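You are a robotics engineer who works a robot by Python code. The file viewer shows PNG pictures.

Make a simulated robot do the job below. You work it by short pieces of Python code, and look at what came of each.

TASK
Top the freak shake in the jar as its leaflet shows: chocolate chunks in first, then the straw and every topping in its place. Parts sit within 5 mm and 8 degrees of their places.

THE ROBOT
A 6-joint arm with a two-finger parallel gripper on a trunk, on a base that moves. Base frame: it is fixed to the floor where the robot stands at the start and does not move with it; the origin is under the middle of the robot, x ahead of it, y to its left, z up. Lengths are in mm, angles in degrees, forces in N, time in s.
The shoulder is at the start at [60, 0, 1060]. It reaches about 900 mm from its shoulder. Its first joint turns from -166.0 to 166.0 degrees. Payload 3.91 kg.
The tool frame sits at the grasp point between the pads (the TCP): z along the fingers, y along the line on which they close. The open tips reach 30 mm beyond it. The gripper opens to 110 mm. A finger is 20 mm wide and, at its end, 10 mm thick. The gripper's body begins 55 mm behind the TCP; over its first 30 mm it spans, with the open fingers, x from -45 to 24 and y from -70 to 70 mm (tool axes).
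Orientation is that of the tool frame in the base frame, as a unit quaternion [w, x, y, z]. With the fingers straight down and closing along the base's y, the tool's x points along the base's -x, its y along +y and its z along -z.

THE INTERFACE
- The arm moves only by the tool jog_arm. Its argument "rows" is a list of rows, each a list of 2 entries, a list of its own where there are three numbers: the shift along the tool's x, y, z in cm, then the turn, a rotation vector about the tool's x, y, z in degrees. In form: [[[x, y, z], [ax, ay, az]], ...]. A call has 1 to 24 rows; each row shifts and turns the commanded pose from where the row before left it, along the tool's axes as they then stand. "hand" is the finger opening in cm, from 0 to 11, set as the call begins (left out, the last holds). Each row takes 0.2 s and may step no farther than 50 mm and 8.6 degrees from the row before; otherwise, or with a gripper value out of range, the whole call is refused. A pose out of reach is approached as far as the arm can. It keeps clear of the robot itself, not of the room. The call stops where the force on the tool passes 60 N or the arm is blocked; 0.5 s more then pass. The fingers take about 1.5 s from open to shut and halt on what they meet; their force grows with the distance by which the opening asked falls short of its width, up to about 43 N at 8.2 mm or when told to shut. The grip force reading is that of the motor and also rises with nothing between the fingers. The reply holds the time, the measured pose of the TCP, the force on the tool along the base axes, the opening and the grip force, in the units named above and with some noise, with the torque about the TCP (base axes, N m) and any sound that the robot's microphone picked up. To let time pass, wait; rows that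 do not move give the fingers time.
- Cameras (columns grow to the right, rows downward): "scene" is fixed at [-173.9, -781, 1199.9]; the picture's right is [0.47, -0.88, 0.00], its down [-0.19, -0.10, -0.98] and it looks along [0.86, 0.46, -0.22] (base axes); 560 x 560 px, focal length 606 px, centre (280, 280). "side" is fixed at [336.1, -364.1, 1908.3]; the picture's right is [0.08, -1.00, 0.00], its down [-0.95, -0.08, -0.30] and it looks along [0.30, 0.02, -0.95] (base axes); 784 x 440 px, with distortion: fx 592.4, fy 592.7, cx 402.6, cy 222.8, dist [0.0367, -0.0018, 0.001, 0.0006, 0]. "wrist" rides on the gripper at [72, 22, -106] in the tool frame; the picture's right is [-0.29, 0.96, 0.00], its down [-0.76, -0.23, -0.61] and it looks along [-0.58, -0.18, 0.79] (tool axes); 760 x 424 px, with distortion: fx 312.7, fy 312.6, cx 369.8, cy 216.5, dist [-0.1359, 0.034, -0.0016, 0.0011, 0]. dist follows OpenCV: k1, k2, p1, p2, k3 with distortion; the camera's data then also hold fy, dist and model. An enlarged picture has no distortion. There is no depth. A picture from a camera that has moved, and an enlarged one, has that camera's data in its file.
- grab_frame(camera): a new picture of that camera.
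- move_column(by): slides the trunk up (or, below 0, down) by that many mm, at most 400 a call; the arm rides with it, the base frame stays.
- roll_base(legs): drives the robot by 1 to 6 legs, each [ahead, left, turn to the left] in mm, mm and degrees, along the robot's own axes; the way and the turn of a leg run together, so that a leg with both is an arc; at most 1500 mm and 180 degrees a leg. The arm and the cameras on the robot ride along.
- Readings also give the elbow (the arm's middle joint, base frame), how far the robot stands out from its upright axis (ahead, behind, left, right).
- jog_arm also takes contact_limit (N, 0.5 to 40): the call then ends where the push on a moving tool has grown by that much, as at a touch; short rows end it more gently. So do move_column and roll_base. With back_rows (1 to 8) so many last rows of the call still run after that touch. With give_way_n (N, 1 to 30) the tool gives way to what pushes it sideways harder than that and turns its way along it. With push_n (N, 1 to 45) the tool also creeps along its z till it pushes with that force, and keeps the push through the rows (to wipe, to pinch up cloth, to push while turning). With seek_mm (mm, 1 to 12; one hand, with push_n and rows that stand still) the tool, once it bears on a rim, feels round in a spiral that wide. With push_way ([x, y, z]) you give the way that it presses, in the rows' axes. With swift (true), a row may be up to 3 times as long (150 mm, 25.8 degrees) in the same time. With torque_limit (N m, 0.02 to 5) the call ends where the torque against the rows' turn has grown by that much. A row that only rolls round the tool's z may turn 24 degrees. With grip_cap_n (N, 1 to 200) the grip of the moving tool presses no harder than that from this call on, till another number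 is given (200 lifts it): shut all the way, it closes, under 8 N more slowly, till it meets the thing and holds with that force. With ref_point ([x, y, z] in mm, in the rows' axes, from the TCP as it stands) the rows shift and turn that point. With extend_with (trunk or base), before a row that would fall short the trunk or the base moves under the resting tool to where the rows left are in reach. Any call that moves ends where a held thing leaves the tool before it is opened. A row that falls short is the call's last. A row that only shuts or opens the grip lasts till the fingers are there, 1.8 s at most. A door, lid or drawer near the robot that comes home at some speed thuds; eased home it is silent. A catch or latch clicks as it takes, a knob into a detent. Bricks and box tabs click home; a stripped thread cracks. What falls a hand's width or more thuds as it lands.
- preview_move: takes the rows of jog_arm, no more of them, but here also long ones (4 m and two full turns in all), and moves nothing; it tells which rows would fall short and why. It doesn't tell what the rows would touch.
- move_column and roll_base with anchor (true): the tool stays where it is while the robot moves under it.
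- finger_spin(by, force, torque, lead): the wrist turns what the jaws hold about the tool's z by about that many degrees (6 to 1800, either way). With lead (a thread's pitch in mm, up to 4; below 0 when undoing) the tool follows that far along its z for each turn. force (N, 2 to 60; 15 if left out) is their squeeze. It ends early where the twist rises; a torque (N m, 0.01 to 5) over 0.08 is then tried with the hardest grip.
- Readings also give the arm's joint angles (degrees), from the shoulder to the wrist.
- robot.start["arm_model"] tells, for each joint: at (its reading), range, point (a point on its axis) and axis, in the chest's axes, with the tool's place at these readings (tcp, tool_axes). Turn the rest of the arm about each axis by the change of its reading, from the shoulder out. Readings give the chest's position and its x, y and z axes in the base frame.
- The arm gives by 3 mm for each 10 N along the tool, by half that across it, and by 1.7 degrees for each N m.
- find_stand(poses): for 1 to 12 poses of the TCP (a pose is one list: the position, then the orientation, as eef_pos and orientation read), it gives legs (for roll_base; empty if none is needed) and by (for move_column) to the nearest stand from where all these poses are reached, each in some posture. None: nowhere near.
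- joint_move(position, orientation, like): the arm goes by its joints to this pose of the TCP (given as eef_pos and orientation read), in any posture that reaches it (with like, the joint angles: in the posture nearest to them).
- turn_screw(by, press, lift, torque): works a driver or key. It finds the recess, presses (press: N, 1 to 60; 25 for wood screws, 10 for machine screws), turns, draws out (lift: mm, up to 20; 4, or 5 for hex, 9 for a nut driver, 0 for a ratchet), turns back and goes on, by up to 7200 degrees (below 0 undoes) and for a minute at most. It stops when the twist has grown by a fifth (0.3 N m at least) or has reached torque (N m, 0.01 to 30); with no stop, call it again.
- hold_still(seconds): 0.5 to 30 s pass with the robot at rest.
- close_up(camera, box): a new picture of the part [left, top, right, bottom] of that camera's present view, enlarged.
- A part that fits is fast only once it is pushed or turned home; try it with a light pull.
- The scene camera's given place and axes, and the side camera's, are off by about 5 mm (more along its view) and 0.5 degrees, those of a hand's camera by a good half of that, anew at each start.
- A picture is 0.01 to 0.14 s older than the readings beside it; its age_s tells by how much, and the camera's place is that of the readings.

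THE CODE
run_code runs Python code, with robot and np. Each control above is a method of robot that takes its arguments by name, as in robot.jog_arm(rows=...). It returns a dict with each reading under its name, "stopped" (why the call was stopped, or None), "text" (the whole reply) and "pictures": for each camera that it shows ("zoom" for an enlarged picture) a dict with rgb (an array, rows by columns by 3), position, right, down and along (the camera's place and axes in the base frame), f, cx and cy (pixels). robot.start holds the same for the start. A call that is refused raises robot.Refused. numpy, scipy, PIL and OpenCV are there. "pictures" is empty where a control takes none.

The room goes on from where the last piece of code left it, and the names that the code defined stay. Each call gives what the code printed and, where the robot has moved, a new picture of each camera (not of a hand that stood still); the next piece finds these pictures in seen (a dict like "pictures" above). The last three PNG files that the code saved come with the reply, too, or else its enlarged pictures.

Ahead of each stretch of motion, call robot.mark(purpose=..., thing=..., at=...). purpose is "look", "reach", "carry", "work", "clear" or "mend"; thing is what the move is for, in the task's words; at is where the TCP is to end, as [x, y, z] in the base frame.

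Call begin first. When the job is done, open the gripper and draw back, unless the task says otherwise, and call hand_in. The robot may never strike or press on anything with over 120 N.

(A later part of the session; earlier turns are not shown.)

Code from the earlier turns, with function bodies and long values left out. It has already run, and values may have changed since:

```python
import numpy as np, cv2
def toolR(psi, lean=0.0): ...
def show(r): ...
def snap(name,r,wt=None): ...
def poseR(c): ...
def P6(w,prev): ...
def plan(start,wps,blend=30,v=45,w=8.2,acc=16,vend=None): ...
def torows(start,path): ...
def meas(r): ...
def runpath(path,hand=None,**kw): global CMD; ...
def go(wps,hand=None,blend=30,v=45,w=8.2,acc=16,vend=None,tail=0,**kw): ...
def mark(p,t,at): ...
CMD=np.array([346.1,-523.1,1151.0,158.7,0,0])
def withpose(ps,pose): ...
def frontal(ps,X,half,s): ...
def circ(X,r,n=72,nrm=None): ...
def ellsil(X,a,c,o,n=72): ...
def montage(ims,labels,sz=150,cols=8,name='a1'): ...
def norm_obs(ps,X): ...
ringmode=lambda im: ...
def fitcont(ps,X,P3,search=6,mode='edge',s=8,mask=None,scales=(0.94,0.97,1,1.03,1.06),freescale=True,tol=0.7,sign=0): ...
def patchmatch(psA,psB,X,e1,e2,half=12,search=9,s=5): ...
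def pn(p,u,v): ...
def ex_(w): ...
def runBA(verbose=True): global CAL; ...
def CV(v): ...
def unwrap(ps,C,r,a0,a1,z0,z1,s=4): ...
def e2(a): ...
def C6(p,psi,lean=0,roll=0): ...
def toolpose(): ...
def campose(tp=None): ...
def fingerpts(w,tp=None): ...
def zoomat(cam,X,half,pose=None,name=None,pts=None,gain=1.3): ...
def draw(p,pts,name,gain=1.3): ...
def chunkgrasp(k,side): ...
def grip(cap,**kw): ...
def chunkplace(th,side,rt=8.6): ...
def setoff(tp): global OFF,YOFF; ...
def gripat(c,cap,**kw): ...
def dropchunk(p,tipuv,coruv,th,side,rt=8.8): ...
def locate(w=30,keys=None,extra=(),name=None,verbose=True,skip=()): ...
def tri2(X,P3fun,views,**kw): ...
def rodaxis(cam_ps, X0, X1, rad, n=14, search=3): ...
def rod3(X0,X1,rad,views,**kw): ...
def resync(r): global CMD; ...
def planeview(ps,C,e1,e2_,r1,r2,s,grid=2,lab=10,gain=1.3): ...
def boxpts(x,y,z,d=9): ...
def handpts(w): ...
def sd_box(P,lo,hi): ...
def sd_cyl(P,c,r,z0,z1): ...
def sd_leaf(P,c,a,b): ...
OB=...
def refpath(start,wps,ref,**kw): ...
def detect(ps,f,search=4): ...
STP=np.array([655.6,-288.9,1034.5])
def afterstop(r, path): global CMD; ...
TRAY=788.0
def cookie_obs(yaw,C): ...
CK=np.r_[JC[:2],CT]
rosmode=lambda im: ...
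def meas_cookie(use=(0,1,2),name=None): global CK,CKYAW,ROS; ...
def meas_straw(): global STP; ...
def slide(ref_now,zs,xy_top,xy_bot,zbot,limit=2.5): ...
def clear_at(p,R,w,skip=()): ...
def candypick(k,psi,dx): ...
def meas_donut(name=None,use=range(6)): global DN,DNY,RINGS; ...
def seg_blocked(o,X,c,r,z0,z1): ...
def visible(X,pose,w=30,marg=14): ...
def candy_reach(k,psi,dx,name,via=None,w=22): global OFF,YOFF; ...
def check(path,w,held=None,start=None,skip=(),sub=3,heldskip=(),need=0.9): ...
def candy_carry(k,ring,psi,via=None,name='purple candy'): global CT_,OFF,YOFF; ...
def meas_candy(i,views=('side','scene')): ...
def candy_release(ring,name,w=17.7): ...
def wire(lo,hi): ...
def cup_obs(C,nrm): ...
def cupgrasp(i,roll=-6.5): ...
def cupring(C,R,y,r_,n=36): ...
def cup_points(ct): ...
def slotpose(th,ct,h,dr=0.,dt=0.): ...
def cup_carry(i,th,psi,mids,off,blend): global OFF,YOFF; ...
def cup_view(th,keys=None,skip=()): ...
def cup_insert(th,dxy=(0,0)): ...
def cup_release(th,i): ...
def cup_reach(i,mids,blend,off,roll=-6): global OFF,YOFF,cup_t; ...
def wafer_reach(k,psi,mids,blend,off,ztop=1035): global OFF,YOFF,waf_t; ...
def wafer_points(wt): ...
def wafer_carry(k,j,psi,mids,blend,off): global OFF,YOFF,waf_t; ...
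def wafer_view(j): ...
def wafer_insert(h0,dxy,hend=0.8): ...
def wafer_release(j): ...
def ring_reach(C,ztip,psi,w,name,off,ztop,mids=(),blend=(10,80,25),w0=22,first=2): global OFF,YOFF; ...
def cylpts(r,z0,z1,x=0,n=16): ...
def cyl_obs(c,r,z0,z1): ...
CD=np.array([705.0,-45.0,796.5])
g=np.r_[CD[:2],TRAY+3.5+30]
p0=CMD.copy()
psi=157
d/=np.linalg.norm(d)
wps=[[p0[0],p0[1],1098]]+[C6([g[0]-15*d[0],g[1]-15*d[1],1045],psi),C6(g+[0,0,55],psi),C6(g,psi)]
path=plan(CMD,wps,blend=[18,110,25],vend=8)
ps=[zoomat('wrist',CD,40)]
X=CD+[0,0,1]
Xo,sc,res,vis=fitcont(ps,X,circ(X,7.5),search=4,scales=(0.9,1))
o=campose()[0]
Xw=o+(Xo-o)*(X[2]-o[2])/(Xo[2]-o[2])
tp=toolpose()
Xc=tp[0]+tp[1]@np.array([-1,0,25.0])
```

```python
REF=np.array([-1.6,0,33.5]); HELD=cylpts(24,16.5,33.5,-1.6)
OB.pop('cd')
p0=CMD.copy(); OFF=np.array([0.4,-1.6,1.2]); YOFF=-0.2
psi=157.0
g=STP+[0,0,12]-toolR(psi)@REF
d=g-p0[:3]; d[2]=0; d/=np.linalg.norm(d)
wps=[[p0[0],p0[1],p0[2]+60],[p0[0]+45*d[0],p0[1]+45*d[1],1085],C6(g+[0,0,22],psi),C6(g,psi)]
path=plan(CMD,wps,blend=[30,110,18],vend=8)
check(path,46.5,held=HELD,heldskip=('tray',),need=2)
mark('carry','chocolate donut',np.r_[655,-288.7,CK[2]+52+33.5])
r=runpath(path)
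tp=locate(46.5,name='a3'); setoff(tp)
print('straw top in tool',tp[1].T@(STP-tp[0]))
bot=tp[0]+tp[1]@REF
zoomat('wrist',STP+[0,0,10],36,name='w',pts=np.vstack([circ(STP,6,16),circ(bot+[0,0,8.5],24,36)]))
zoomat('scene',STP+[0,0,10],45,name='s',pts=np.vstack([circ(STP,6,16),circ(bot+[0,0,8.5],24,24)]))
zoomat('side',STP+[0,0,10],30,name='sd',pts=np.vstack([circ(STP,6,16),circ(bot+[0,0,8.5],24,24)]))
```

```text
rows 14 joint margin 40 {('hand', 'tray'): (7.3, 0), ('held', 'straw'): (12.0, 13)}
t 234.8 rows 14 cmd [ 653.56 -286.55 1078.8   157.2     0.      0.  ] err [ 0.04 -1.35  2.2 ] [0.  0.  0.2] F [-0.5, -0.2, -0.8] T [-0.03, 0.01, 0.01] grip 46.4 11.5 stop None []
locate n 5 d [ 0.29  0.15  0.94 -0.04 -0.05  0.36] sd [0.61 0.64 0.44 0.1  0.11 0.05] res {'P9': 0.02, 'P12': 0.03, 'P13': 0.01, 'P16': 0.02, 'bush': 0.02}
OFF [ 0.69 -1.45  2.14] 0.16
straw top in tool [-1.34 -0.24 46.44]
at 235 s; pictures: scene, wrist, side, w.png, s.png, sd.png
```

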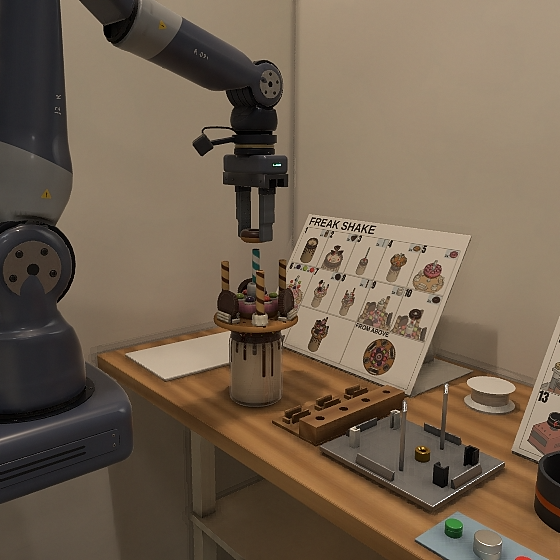

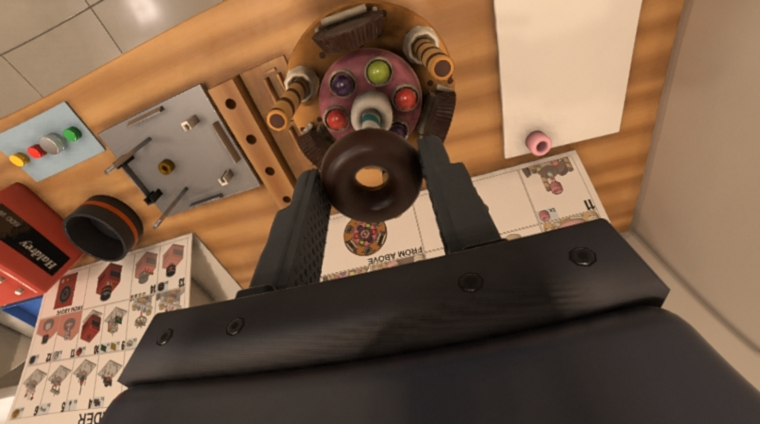

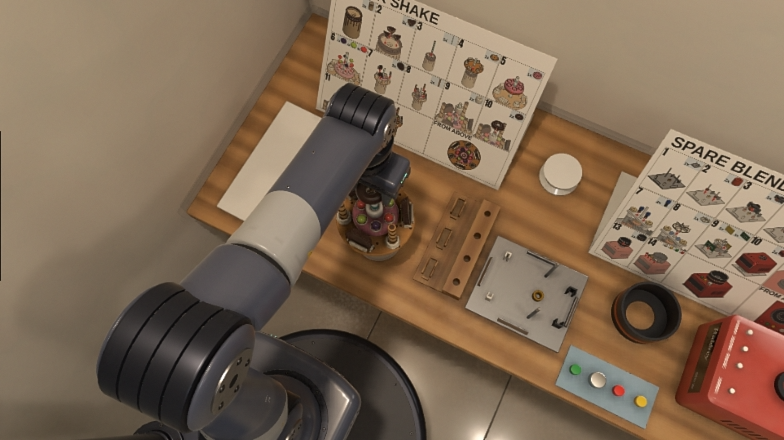

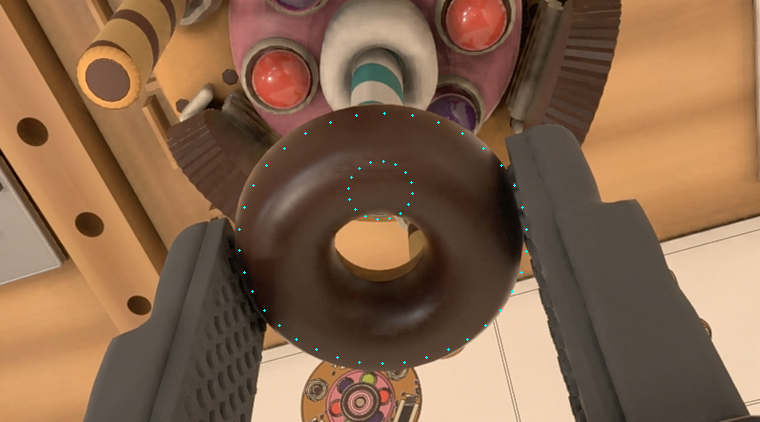

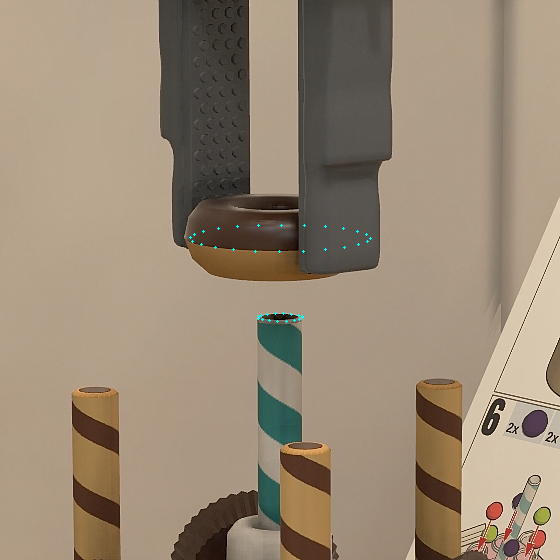

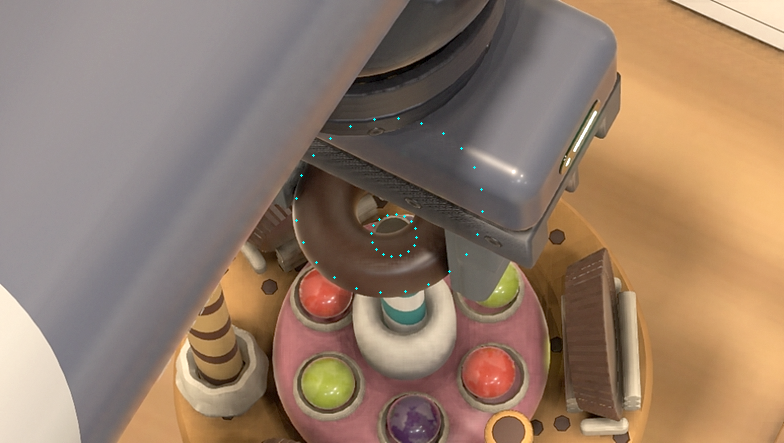

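```python
def torus_sil(C,o,R=15.6,r=8.4,n=90,outer=True):
    a=np.linspace(0,2*np.pi,n,endpoint=False); P=[]
    for t in a:
        u=np.array([np.cos(t),np.sin(t),0]); c=C+R*u; v=o-c; vu,vz=v@u,v[2]; L=np.hypot(vu,vz)
        ph=np.arctan2(vz,vu); dl=np.arccos(r/L); cand=[ph+dl,ph-dl]; k=max(cand,key=lambda q:np.cos(q)*(1 if outer else -1))
        P.append(c+r*(np.cos(k)*u+np.sin(k)*np.array([0,0,1])))
    return np.array(P),np.degrees(a)
C=bot+[0,0,8.5]; ims=[]; rays=[]
for cam,o,rng in (('wrist',campose()[0],None),('side',CAL['side'][0],(110,225))):
    ps=[zoomat(cam,C,36) for _ in range(2)]
    for outer in (True,False):
        P,a=torus_sil(C,o,outer=outer)
        if cam=='side' and not outer: continue
        m=np.ones(len(a),bool) if rng is None else (a>rng[0])&(a<rng[1])
        if cam=='wrist' and outer: m=(np.abs(((a-157+90)%180)-90)<55)
        Xo,sc,res,vis=fitcont(ps,C,P,search=2.5,mask=m,scales=(1,),freescale=(cam=='wrist')); Xw=o+(Xo-o)*(C[2]-o[2])/(Xo[2]-o[2]); print(cam,outer,Xw-STP,sc,res); ims.append(vis)
ps=[zoomat('scene',C,45) for _ in range(2)]; o=CAL['scene'][0]
P,a=torus_sil(C,o,n=360); m=(a>95)&(a<185)
Xo,sc,res,vis=fitcont(ps,C,P,search=2.5,mask=m,scales=(1,),freescale=False); print('scene',Xo-STP,(Xo-STP)@[-0.51,0.86,0],Xo[2]-C[2],res); ims.append(vis)
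print('straw top scene',rodaxis(ps,STP-[0,0,20],STP-[0,0,2],6,n=4))
print('straw wrist',rodaxis([zoomat('wrist',STP-[0,0,40],30)],STP-[0,0,54],STP-[0,0,32],6,n=3))
montage(ims,list('abcd'),330,4,'m')
```

```text
wrist True [-0.74  0.07 21.44] 1.0058424570920854 0.0782488170196794
wrist False [-1.36  0.6  21.44] 0.9808324523635398 0.1301503655042071
side True [-0.59  1.17 21.44] 1.0 0.063925976970423
scene [-0.18  0.74 20.63] 0.7287321256472807 -0.808920634189235 0.0757005336990586
straw top scene (array([-0.51,  0.86,  0.  ]), np.float64(0.2213154162620416), np.float64(0.31755521681278015), np.float64(0.02943531653740801))
straw wrist (array([ 0.62,  0.78, -0.  ]), np.float64(0.06328557233967656), np.float64(-0.9325285049986167), np.float64(0.005378533670527652))
at 235 s; pictures: m.png
```

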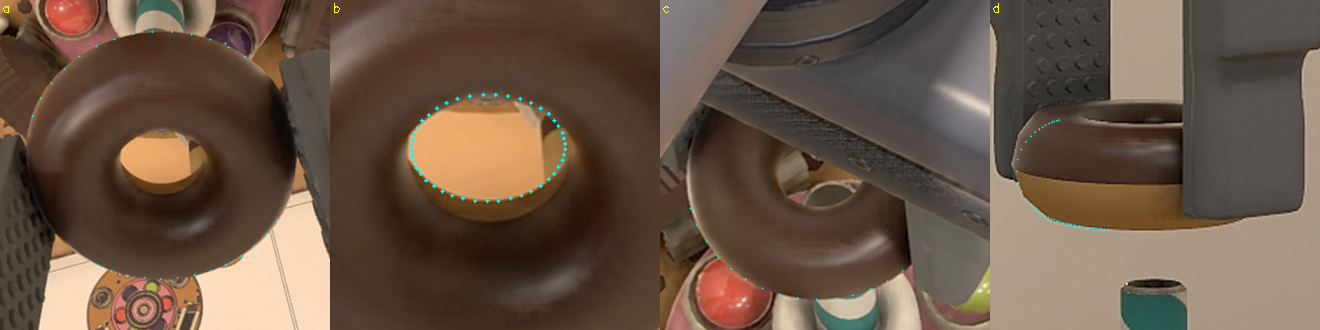

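```python
ref_now=np.r_[STP[:2]+[-0.75,0.55],bot[2]-0.6]
zb=CK[2]+48.5
c=CMD.copy(); c[2]+=zb-ref_now[2]
check([c],56,skip=('straw','wmp'),need=2)
zs=[1041.5,1036.5,1031.5,1026.5,1021.5,1011.5,1001.5,991.5,984,980,977,zb]
r,path=slide(ref_now,zs,STP[:2]+[-0.1,0.1],[655.2,-288.7],zb,limit=2.5)
tp=toolpose(); bot=tp[0]+tp[1]@REF; print('bottom',bot-CK)
zoomat('wrist',bot+[0,0,8],42,name='w')
zoomat('scene',CK+[0,0,55],45,name='s')
```

```text
rows 1 joint margin 51 {('hand', 'pc1'): (12.1, 0), ('hand', 'pc2'): (12.4, 0), ('hand', 'pw2'): (9.4, 0), ('hand', 'pw1'): (8.9, 0)}
t 238.5 rows 12 cmd [ 654.08 -287.02 1006.05  157.2     0.      0.  ] err [1.32 0.82 4.65] [0.  0.  0.2] F [0.6, 0.3, 1.2] T [0.0, -0.03, -0.01] grip 46.4 11.3 stop stopped in row 12: the force on the tool changed by as much as was asked; the commanded pose now lies on the row's line, as far along as the tool got []
clock: 238.5
eef_pos: [655.4, -286.2, 1010.7]
orientation: [0.0, 0.196, 0.981, 0.0]
force: [0.6, 0.3, 1.2]
wrist_torque: [0.0, -0.03, -0.01]
grip_width: 46.4
grasp_force: 11.3
joint angles: [-1.2, 20.1, 0.0, 100.2, -0.1, 59.6, 2.7]
elbow: [394.8, -193.3, 1414.1]
joints allow a turn about the tool's z of: [170.0, -170.0]
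trunk travel left (down, up): [-500.0, 90.0]
robot x, y, heading: [250.0, -138.3, -21.1]
stands out: [478.0, 296.0, 296.0, 296.0]
chest position: [249.4, -137.8, 1060.0]
chest axes: [[0.9321, -0.3623, -0.0004], [0.3623, 0.9321, -0.0005], [0.0006, 0.0003, 1.0]]
stopped in row 12: the force on the tool changed by as much as was asked; the commanded pose now lies on the row's line, as far along as the tool got
bottom [ 1.44 -0.51 52.25]
at 239 s; pictures: scene, wrist, side, w.png, s.png
```

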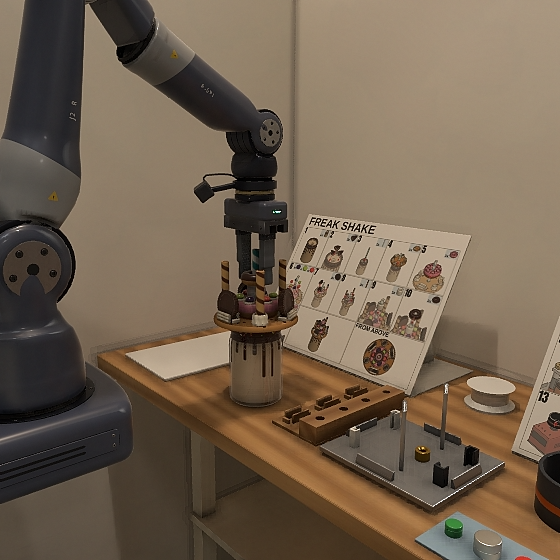

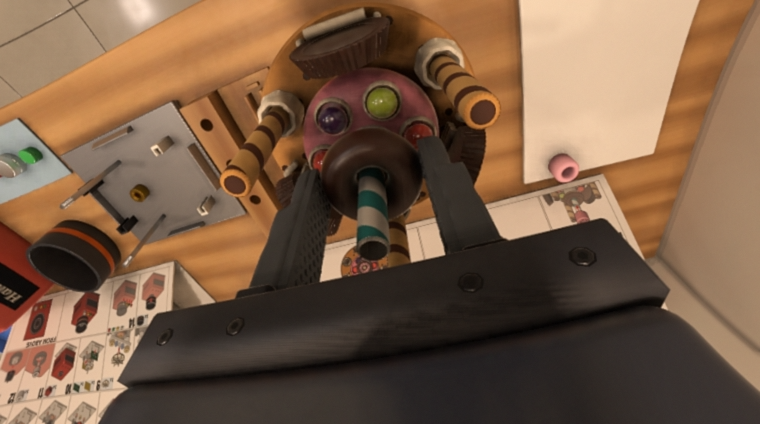

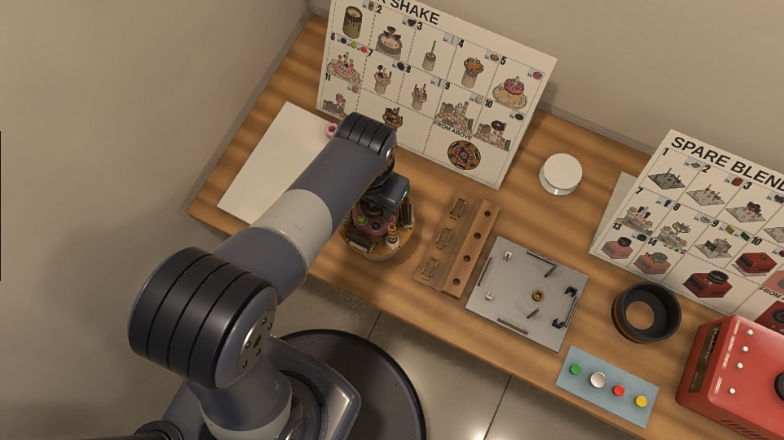

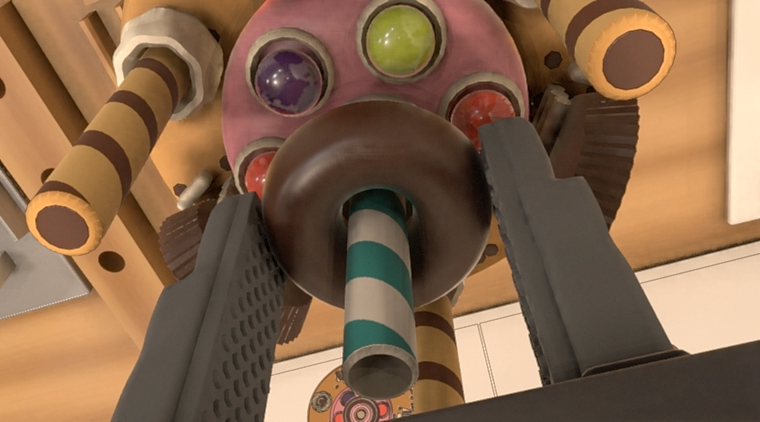

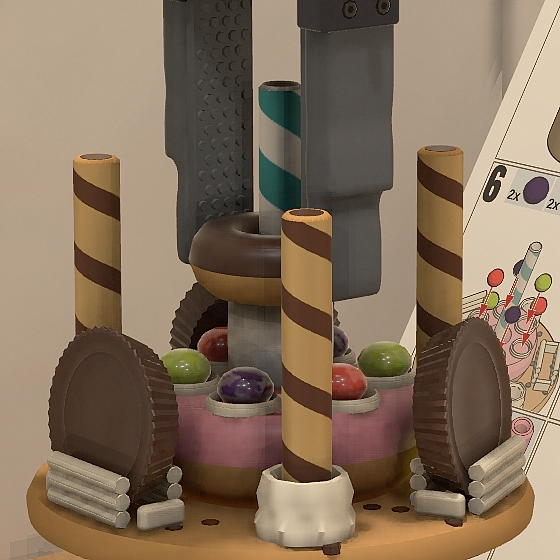

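```python
o=CAL['side'][0]; X=np.array([872.0,-173.9,788+26.0]); ps=[zoomat('side',X,25) for _ in range(2)]
draw(ps[0],np.vstack([circ(X-[0,0,3],14,24),circ(X-[0,0,23],14,24),circ(X-[0,0,2],7.5,16)]),'sd')
zoomat('wrist',X-[0,0,12],25,name='w',pts=np.vstack([circ(X-[0,0,3],14,24),circ(X-[0,0,23],14,24)]))
OB['cdp']=cyl_obs([655.3,-288.7],24,CK[2]+51,CK[2]+70)
sv=(OFF.copy(),YOFF); OFF=np.array([0.6,-2,1.4]); YOFF=-0.1; g=np.r_[X[:2],TRAY+9+30]; p0=CMD.copy(); psi=157.2
d=g-p0[:3]; d[2]=0; d/=np.linalg.norm(d)
wps=[[p0[0],p0[1],1095]]+[C6([g[0]-25*d[0],g[1]-25*d[1],1040],psi),C6(g+[0,0,55],psi),C6(g,psi)]
path=plan(CMD,wps,blend=[18,110,25],vend=8)
try: check(path,55,need=2); print(np.array(path))
except AssertionError as e: print(e)
OFF,YOFF=sv
```

```text
rows 15 joint margin 41 {('hand', 'tray'): (9.0, 14), ('hand', 'pm'): (13.5, 14), ('hand', 'pc1'): (16.1, 0), ('hand', 'pc2'): (15.6, 0), ('hand', 'pw2'): (10.3, 0), ('hand', 'pw1'): (10.5, 0), ('hand', 'wmp'): (14.6, 0), ('hand', 'cdp'): (3.0, 0)}
[[ 654.08 -287.02 1021.66  157.2     0.      0.  ]
 [ 654.08 -287.02 1049.58  157.2     0.      0.  ]
 [ 658.55 -284.65 1089.88  157.2     0.      0.  ]
 [ 696.45 -264.53 1082.75  157.22    0.      0.  ]
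 [ 734.31 -244.43 1071.81  157.24    0.      0.  ]
 [ 772.02 -224.41 1060.23  157.26    0.      0.  ]
 [ 807.74 -205.45 1042.48  157.28    0.      0.  ]
 [ 837.96 -189.44 1014.74  157.29    0.      0.  ]
 [ 856.85 -179.47  976.36  157.3     0.      0.  ]
 [ 863.96 -175.76  933.57  157.3     0.      0.  ]
 [ 869.02 -173.14  896.84  157.3     0.      0.  ]
 [ 871.2  -172.    867.51  157.3     0.      0.  ]
 [ 871.4  -171.9   845.81  157.3     0.      0.  ]
 [ 871.4  -171.9   831.84  157.3     0.      0.  ]
 [ 871.4  -171.9   825.6   157.3     0.      0.  ]]
at 239 s; pictures: sd.png, w.png
```

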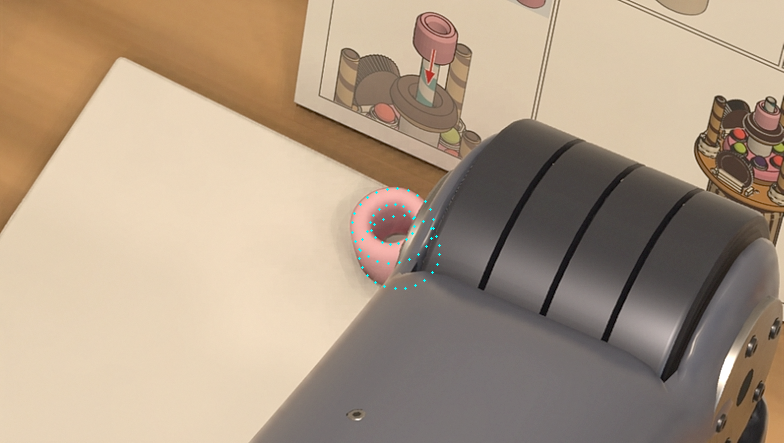

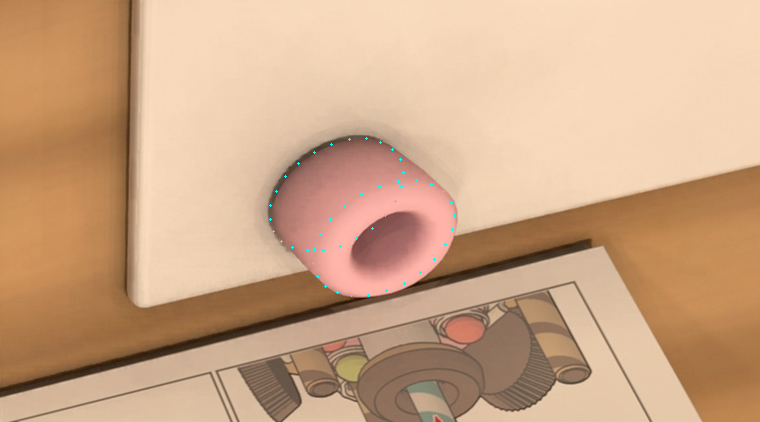

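```python
mark('clear','chocolate donut',CMD[:3]+[0,0,85])
r=runpath([CMD.copy()],hand=55)
PMc=np.array([872.0,-173.9,788.0])
OFF=np.array([0.6,-2,1.4]); YOFF=-0.1; g=np.r_[PMc[:2],TRAY+9+30]; p0=CMD.copy(); psi=157.2
d=g-p0[:3]; d[2]=0; d/=np.linalg.norm(d)
wps=[[p0[0],p0[1],1095]]+[C6([g[0]-25*d[0],g[1]-25*d[1],1040],psi),C6(g+[0,0,55],psi),C6(g,psi)]
path=plan(CMD,wps,blend=[18,110,25],vend=8); check(path,55,need=2)
mark('reach','pink marshmallow',g)
r=runpath(path)
tp=locate(55); setoff(tp); print('part in tool',tp[1].T@(PMc-tp[0]))
zoomat('wrist',PMc+[0,0,13],42,name='w',pts=np.vstack([circ(PMc+[0,0,3.5],14,24),circ(PMc+[0,0,22.5],14,24)]))
vis=meas_straw()
zoomat('scene',CK+[0,0,55],45,name='s')
zoomat('side',CK+[0,0,55],50,name='sd',pts=circ(np.r_[655.2,-288.7,CK[2]+60],24,24))
```

```text
t 239.1 rows 1 cmd [ 654.08 -287.02 1009.2   157.2     0.      0.  ] err [1.82 1.12 1.  ] [-0.25 -0.07  0.2 ] F [-0.5, -0.4, 0.1] T [-0.03, 0.0, 0.01] grip 55.7 0.0 stop None [('mean force', [0.28, 0.09, 0.52])]
rows 15 joint margin 41 {('hand', 'tray'): (9.0, 14), ('hand', 'pm'): (13.5, 14), ('hand', 'pc1'): (16.1, 0), ('hand', 'pc2'): (15.6, 0), ('hand', 'pw2'): (10.3, 0), ('hand', 'pw1'): (10.5, 0), ('hand', 'wmp'): (14.6, 0), ('hand', 'cdp'): (3.0, 0)}
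t 242.6 rows 15 cmd [ 871.4 -171.9  825.6  157.3    0.     0. ] err [ 2.  -1.4  2.1] [-0.11  0.02 -0.03] F [-0.6, 0.1, 0.4] T [0.01, -0.03, 0.0] grip 55.7 0.0 stop None []
locate n 2 d [ 0.62  0.04 -0.05  0.02 -0.02  0.12] sd [1.04 1.39 0.85 0.17 0.19 0.22] res {'P12': 0.05, 'P13': 0.05}
OFF [ 1.22 -1.96  1.35] 0.02
part in tool [ 0.56 -0.3  38.95]
straw top [  0.5   -0.29 119.78] scene lateral 0.22 0.22 0.998
at 243 s; pictures: scene, wrist, side, w.png, s.png, sd.png
```

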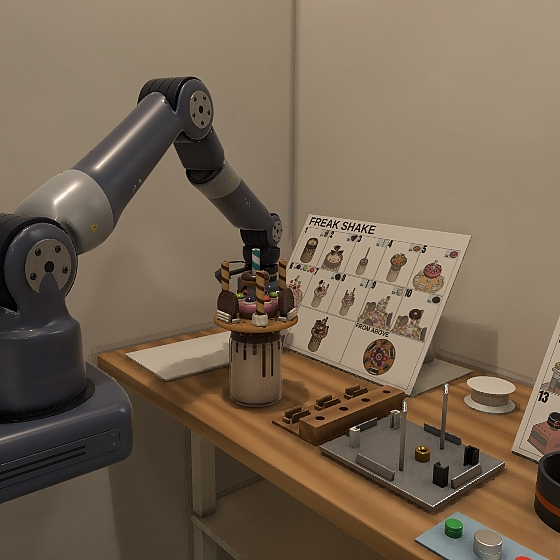

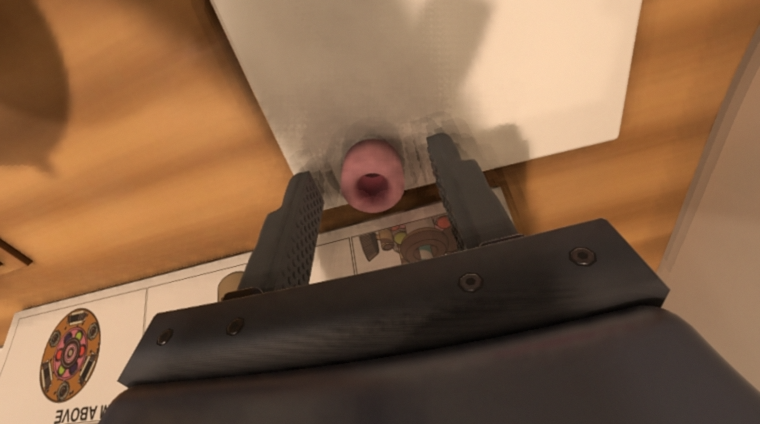

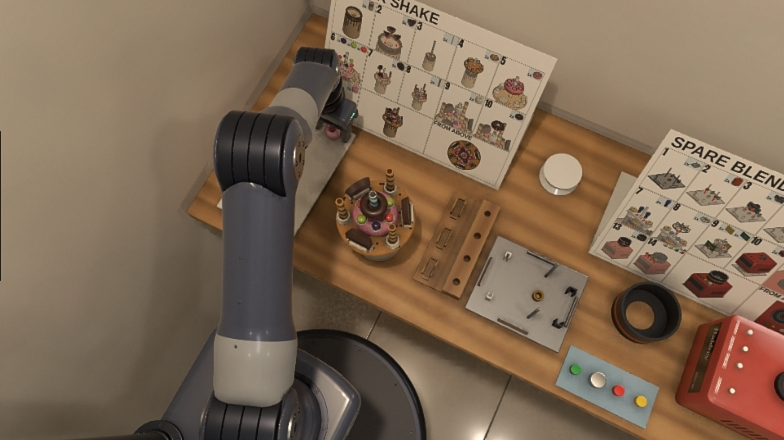

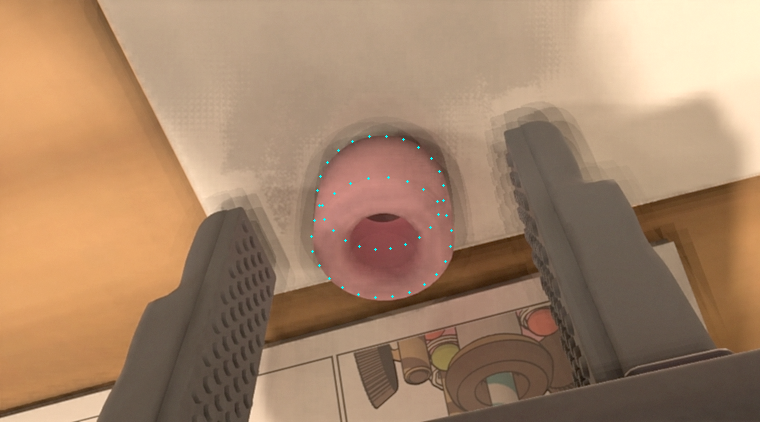

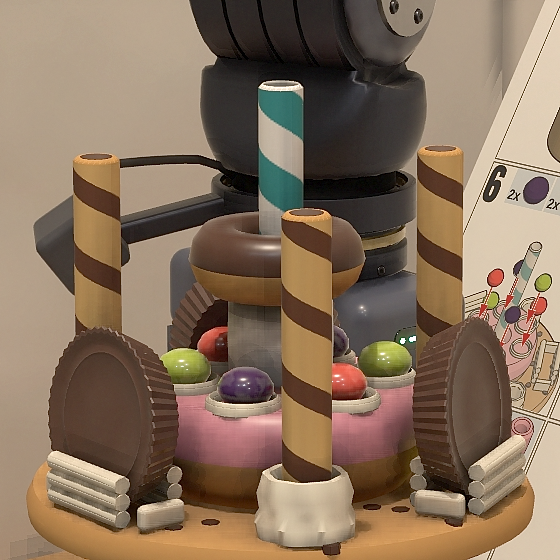

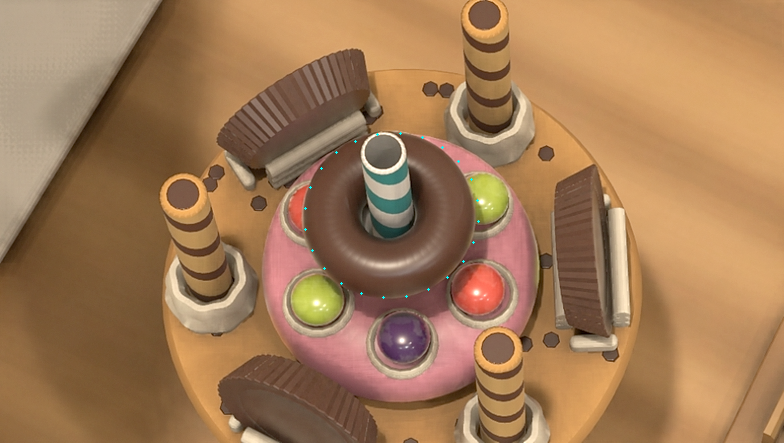

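```python
r=grip(12)
assert 25<r['grip_width']<30
REF=np.array([-1.0,0,39.0]); HELD=cylpts(14,13,39,-1.0)
OB.pop('pm')
p0=CMD.copy(); OFF=np.array([0.4,-1.6,1.4]); YOFF=-0.1
psi=157.2
g=STP+[0,0,11]-toolR(psi)@REF
d=g-p0[:3]; d[2]=0; d/=np.linalg.norm(d)
wps=[[p0[0],p0[1],p0[2]+60],[p0[0]+45*d[0],p0[1]+45*d[1],1085],C6(g+[0,0,22],psi),C6(g,psi)]
path=plan(CMD,wps,blend=[30,110,18],vend=8)
check(path,28,held=HELD,heldskip=('tray',),need=2)
mark('carry','pink marshmallow',np.r_[655.3,-288.7,CK[2]+69+39])
r=runpath(path)
tp=locate(28,name='a3'); setoff(tp)
print('straw top in tool',tp[1].T@(STP-tp[0]))
bot=tp[0]+tp[1]@REF
zoomat('wrist',STP+[0,0,10],32,name='w',pts=np.vstack([circ(STP,6,16),circ(bot+[0,0,3.5],14,36)]))
zoomat('scene',STP+[0,0,10],45,name='s',pts=np.vstack([circ(STP,6,16),circ(bot+[0,0,3.5],14,24)]))
zoomat('side',STP+[0,0,10],30,name='sd',pts=np.vstack([circ(STP,6,16),circ(bot+[0,0,3.5],14,24)]))
```

```text
t 245.0 rows 1 cmd [ 871.4 -171.9  825.6  157.3    0.     0. ] err [ 2.5 -1.6  2.2] [ 0.    0.   -0.03] F [-0.5, -0.5, 0.2] T [-0.01, 0.01, 0.0] grip 28.2 11.4 stop None [('mean force', [0.03, 0.02, 0.09])]
rows 14 joint margin 37 {('hand', 'tray'): (13.2, 0), ('held', 'straw'): (11.0, 13)}
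t 248.1 rows 14 cmd [ 654.09 -286.78 1083.1   157.3     0.      0.  ] err [-0.09 -0.62  3.1 ] [ 0.11 -0.02 -0.03] F [0.2, 0.5, -1.1] T [0.0, 0.0, -0.03] grip 28.2 10.7 stop None []
locate n 6 d [-0.48  0.75  1.12  0.12  0.    0.13] sd [0.66 0.68 0.45 0.11 0.12 0.05] res {'P9': 0.06, 'P11': 0.03, 'P12': 0.08, 'P16': 0.07, 'P17': 0.04, 'bush': 0.04}
OFF [-0.08 -0.85  2.52] 0.03
straw top in tool [-1.77 -0.6  51.12]
at 248 s; pictures: scene, wrist, side, w.png, s.png, sd.png
```

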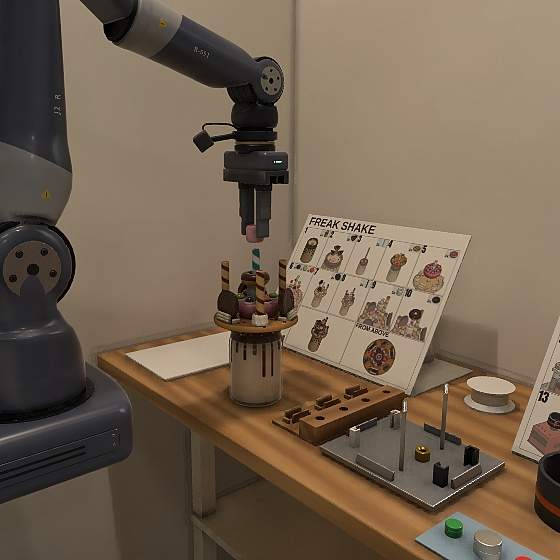

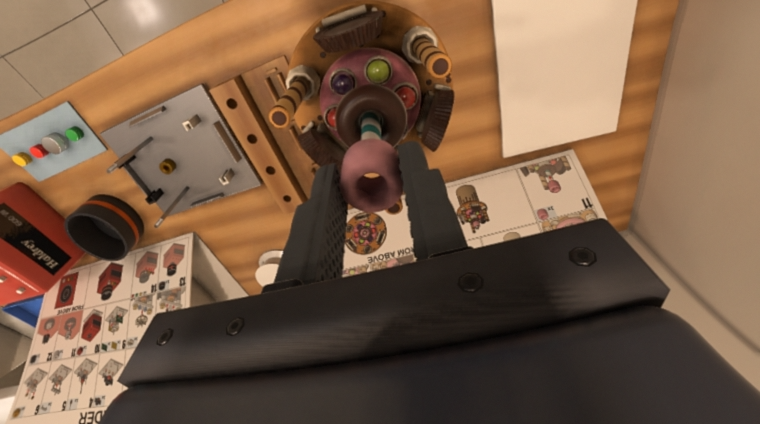

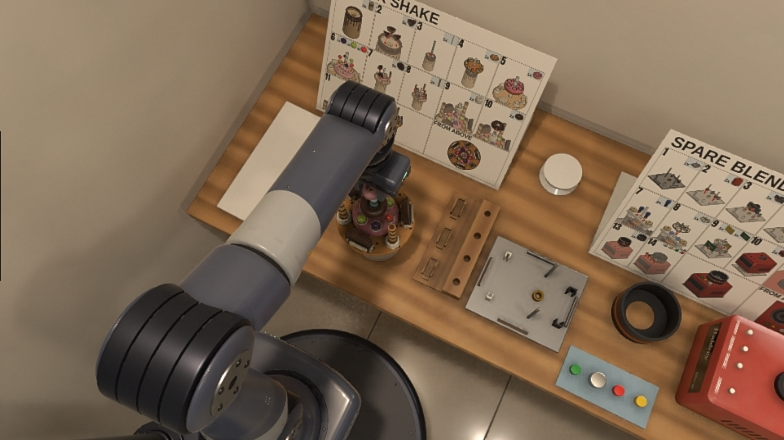

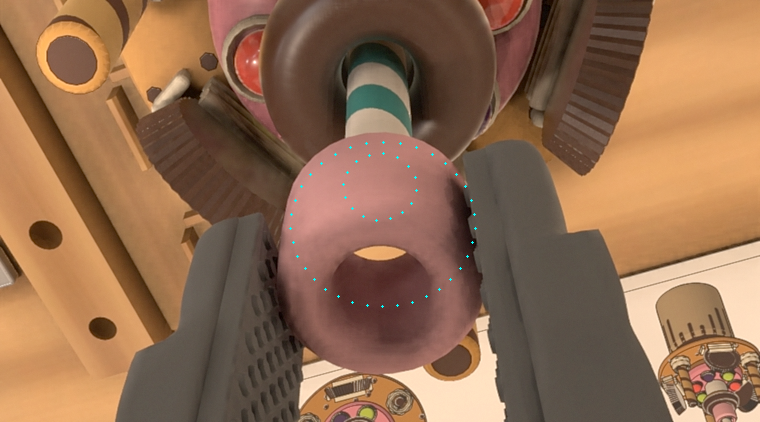

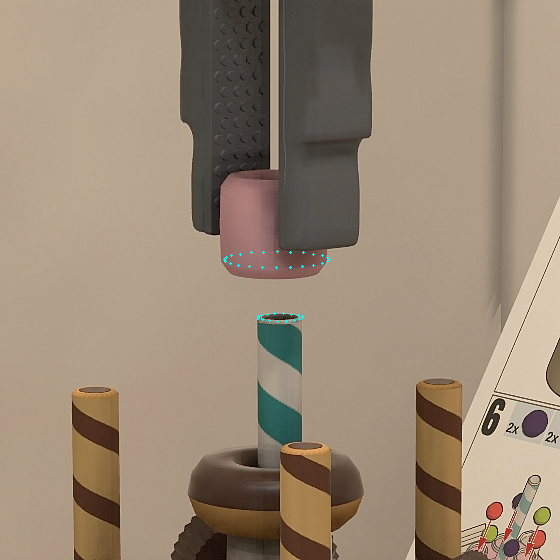

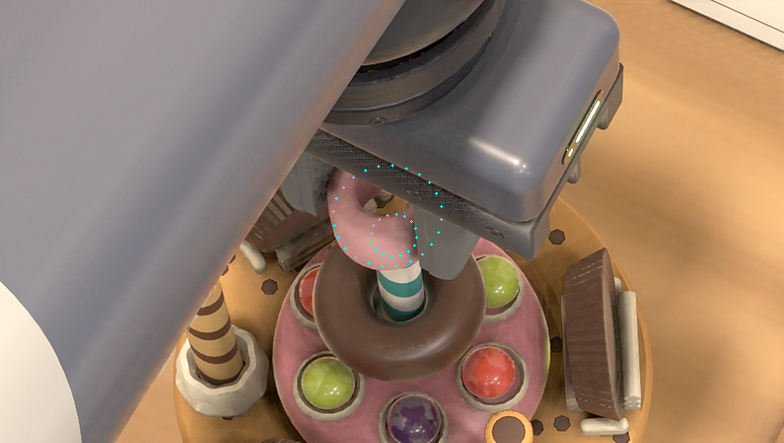

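```python
vs=[[zoomat('scene',STP+[0,0,5],45) for _ in range(2)],[zoomat('wrist',STP+[0,0,0],45) for _ in range(2)]]
print('bot',bot-STP)
print('straw top scene',rodaxis(vs[0],STP-[0,0,20],STP-[0,0,2],6,n=4))
print('straw wrist',rodaxis(vs[1],STP-[0,0,36],STP-[0,0,18],6,n=3))
e,a,b,res=rodaxis(vs[0],bot+[0,0,3.5],bot+[0,0,7],14,n=2); print('marsh scene',a+(bot-STP)@e,b+(bot-STP)@e)
ims=[]
for cam,o,ps in (('wrist',campose()[0],vs[1]),('side',CAL['side'][0],[zoomat('side',STP+[0,0,10],20) for _ in range(3)])):
    X=bot+[0,0,3.5]; P=circ(X,14); dirc=(o-X)[:2]/np.linalg.norm((o-X)[:2]); ang=np.degrees(np.arctan2((P-X)[:,1],(P-X)[:,0]))%360
    m=((P-X)[:,:2]@dirc)>5 if cam=='wrist' else (ang>105)&(ang<225)
    Xo,sc,res,vis=fitcont(ps,X,P,search=2.5,mask=m,scales=(1,),freescale=False); Xw=o+(Xo-o)*(X[2]-o[2])/(Xo[2]-o[2]); print(cam,'near rim',Xw-STP,res); ims.append(vis)
montage(ims,['a','b'],330,2,'m')
```

```text
bot [-0.48  0.83 12.12]
straw top scene (array([-0.51,  0.86,  0.  ]), np.float64(0.2213154162620416), np.float64(0.31755521681278015), np.float64(0.02943531653740801))
straw wrist (array([ 0.63,  0.78, -0.  ]), np.float64(-0.03928253570434305), np.float64(-0.18928254030121672), np.float64(0.015717463529508757))
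marsh scene 1.7086100211383335 1.7486100145424015
wrist near rim [-2.22  1.46 15.62] 0.03701775286434658
side near rim [-1.56  0.99 15.62] 0.04209482731324889
at 248 s; pictures: m.png
```

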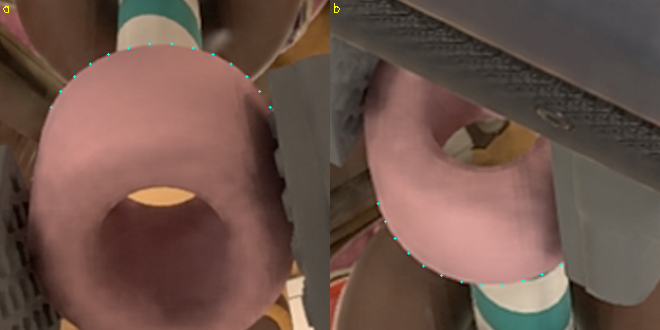

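```python
ref_now=np.r_[STP[:2]+[-1.35,0.93],bot[2]-0.3]
zb=CK[2]+65.5
c=CMD.copy(); c[2]+=zb-ref_now[2]
check([c],37,skip=('straw',),need=2)
zs=[1041.5,1036.5,1031.5,1026.5,1021.5,1011.5,1002,997,994,zb]
r,path=slide(ref_now,zs,STP[:2]+[-0.1,0.1],[655.25,-288.7],zb,limit=2.5)
tp=toolpose(); bot=tp[0]+tp[1]@REF; print('bottom',bot-CK)
zoomat('wrist',bot+[0,0,13],42,name='w')
zoomat('scene',CK+[0,0,65],45,name='s')
```

```text
rows 1 joint margin 53 {('hand', 'pw2'): (18.9, 0), ('hand', 'pw1'): (17.9, 0), ('hand', 'cdp'): (4.8, 0)}
t 251.1 rows 10 cmd [ 655.28 -287.64 1027.86  157.3     0.      0.  ] err [ 1.62 -1.46  6.74] [ 0.    0.   -0.03] F [0.6, 0.0, 1.8] T [0.0, 0.02, -0.02] grip 28.2 11.7 stop stopped in row 10: the force on the tool changed by as much as was asked; the commanded pose now lies on the row's line, as far along as the tool got []
clock: 251.1
eef_pos: [656.9, -289.1, 1034.6]
orientation: [0.0, 0.197, 0.98, 0.0]
force: [0.6, 0.0, 1.8]
wrist_torque: [0.0, 0.02, -0.02]
grip_width: 28.2
grasp_force: 11.7
joint angles: [-1.1, 18.4, 0.0, 97.7, 0.1, 63.9, 2.4]
elbow: [383.4, -190.4, 1415.4]
joints allow a turn about the tool's z of: [170.0, -170.0]
trunk travel left (down, up): [-500.0, 90.0]
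robot x, y, heading: [250.0, -138.3, -21.1]
stands out: [481.0, 296.0, 296.0, 296.0]
chest position: [248.9, -138.2, 1058.9]
chest axes: [[0.9321, -0.3623, -0.0004], [0.3623, 0.9321, -0.0005], [0.0006, 0.0003, 1.0]]
stopped in row 10: the force on the tool changed by as much as was asked; the commanded pose now lies on the row's line, as far along as the tool got
bottom [ 1.32 -0.29 71.04]
at 251 s; pictures: scene, wrist, side, w.png, s.png
```

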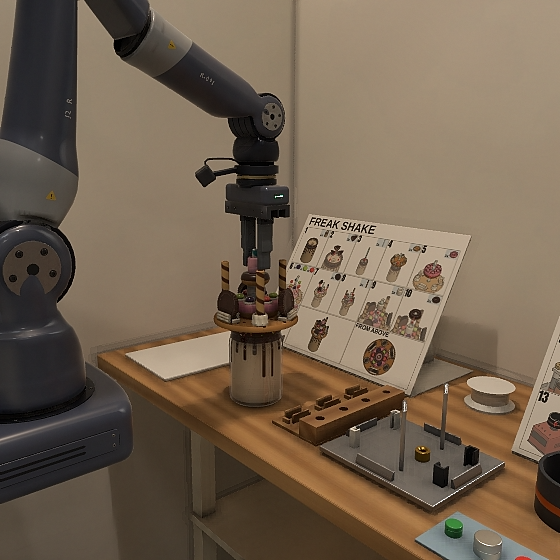

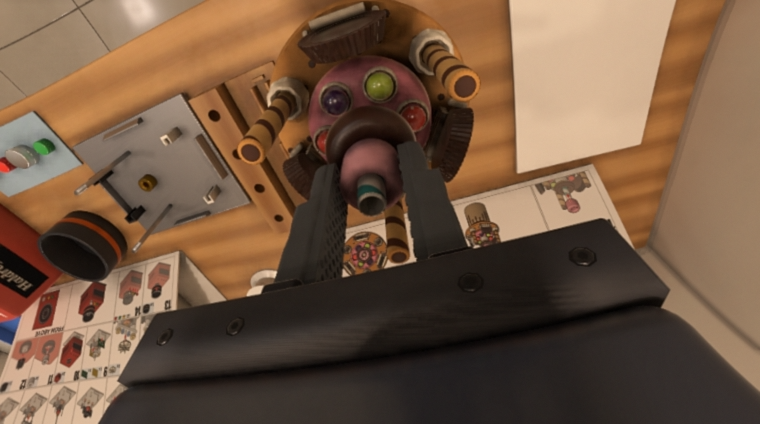

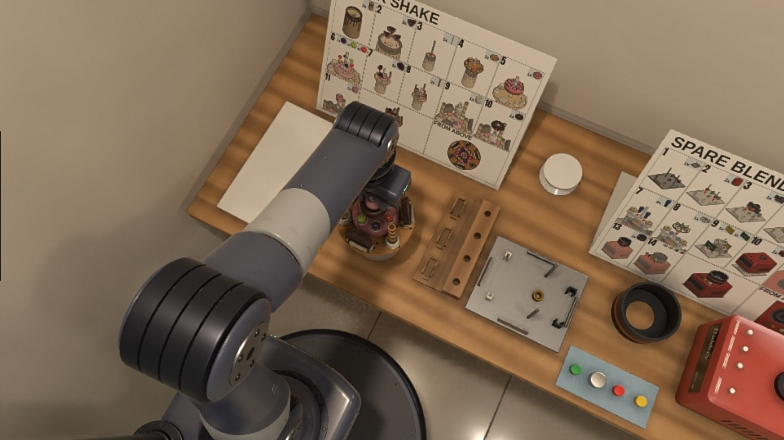

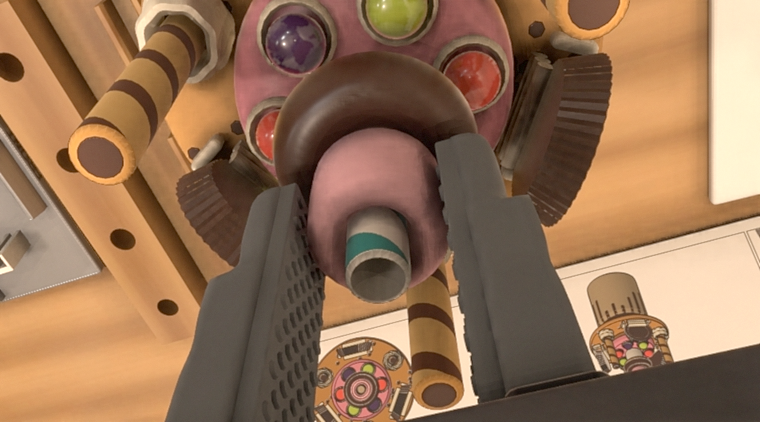

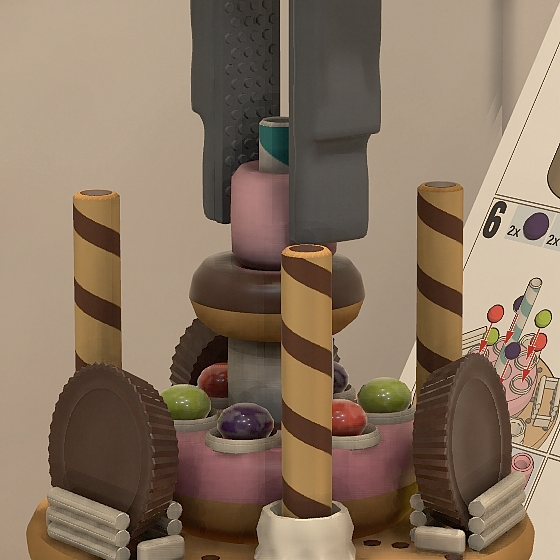

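```python
OB['pmp']=cyl_obs([655.4,-288.8],14,CK[2]+69,CK[2]+96)
end=np.array([660,-110,1130.])
mark('clear','pink marshmallow',end)
r=runpath([CMD.copy()],hand=37)
p0=CMD.copy()
path=plan(CMD,[[p0[0],p0[1],1115],C6(end,157.2)],blend=[30],vend=10); check(path,60,need=2)
r=runpath(path,hand=60)
zoomat('scene',CK+[0,0,50],45,name='s')
zoomat('side',CK+[0,0,45],65,name='sd')
zoomat('scene',CK+[0,0,-10],140,name='s2')
```

```text
t 251.6 rows 1 cmd [ 655.29 -287.64 1033.1   157.3     0.      0.  ] err [ 1.31 -1.66  1.1 ] [ 0.    0.   -0.03] F [0.2, -0.1, 0.0] T [0.02, 0.01, 0.02] grip 37.3 0.1 stop None [('mean force', [0.15, -0.01, 0.67])]
rows 9 joint margin 36 {('hand', 'pw2'): (12.8, 0), ('hand', 'pw1'): (12.4, 0), ('hand', 'cdp'): (15.2, 0), ('hand', 'pmp'): (15.8, 0)}
t 254.2 rows 9 cmd [ 660.08 -109.15 1127.48  157.17    0.      0.  ] err [-0.08 -0.35  1.12] [0.  0.  0.1] F [-0.2, 0.4, -0.2] T [0.01, 0.0, -0.03] grip 59.8 0.0 stop None []
at 254 s; pictures: scene, wrist, side, s.png, sd.png, s2.png
```

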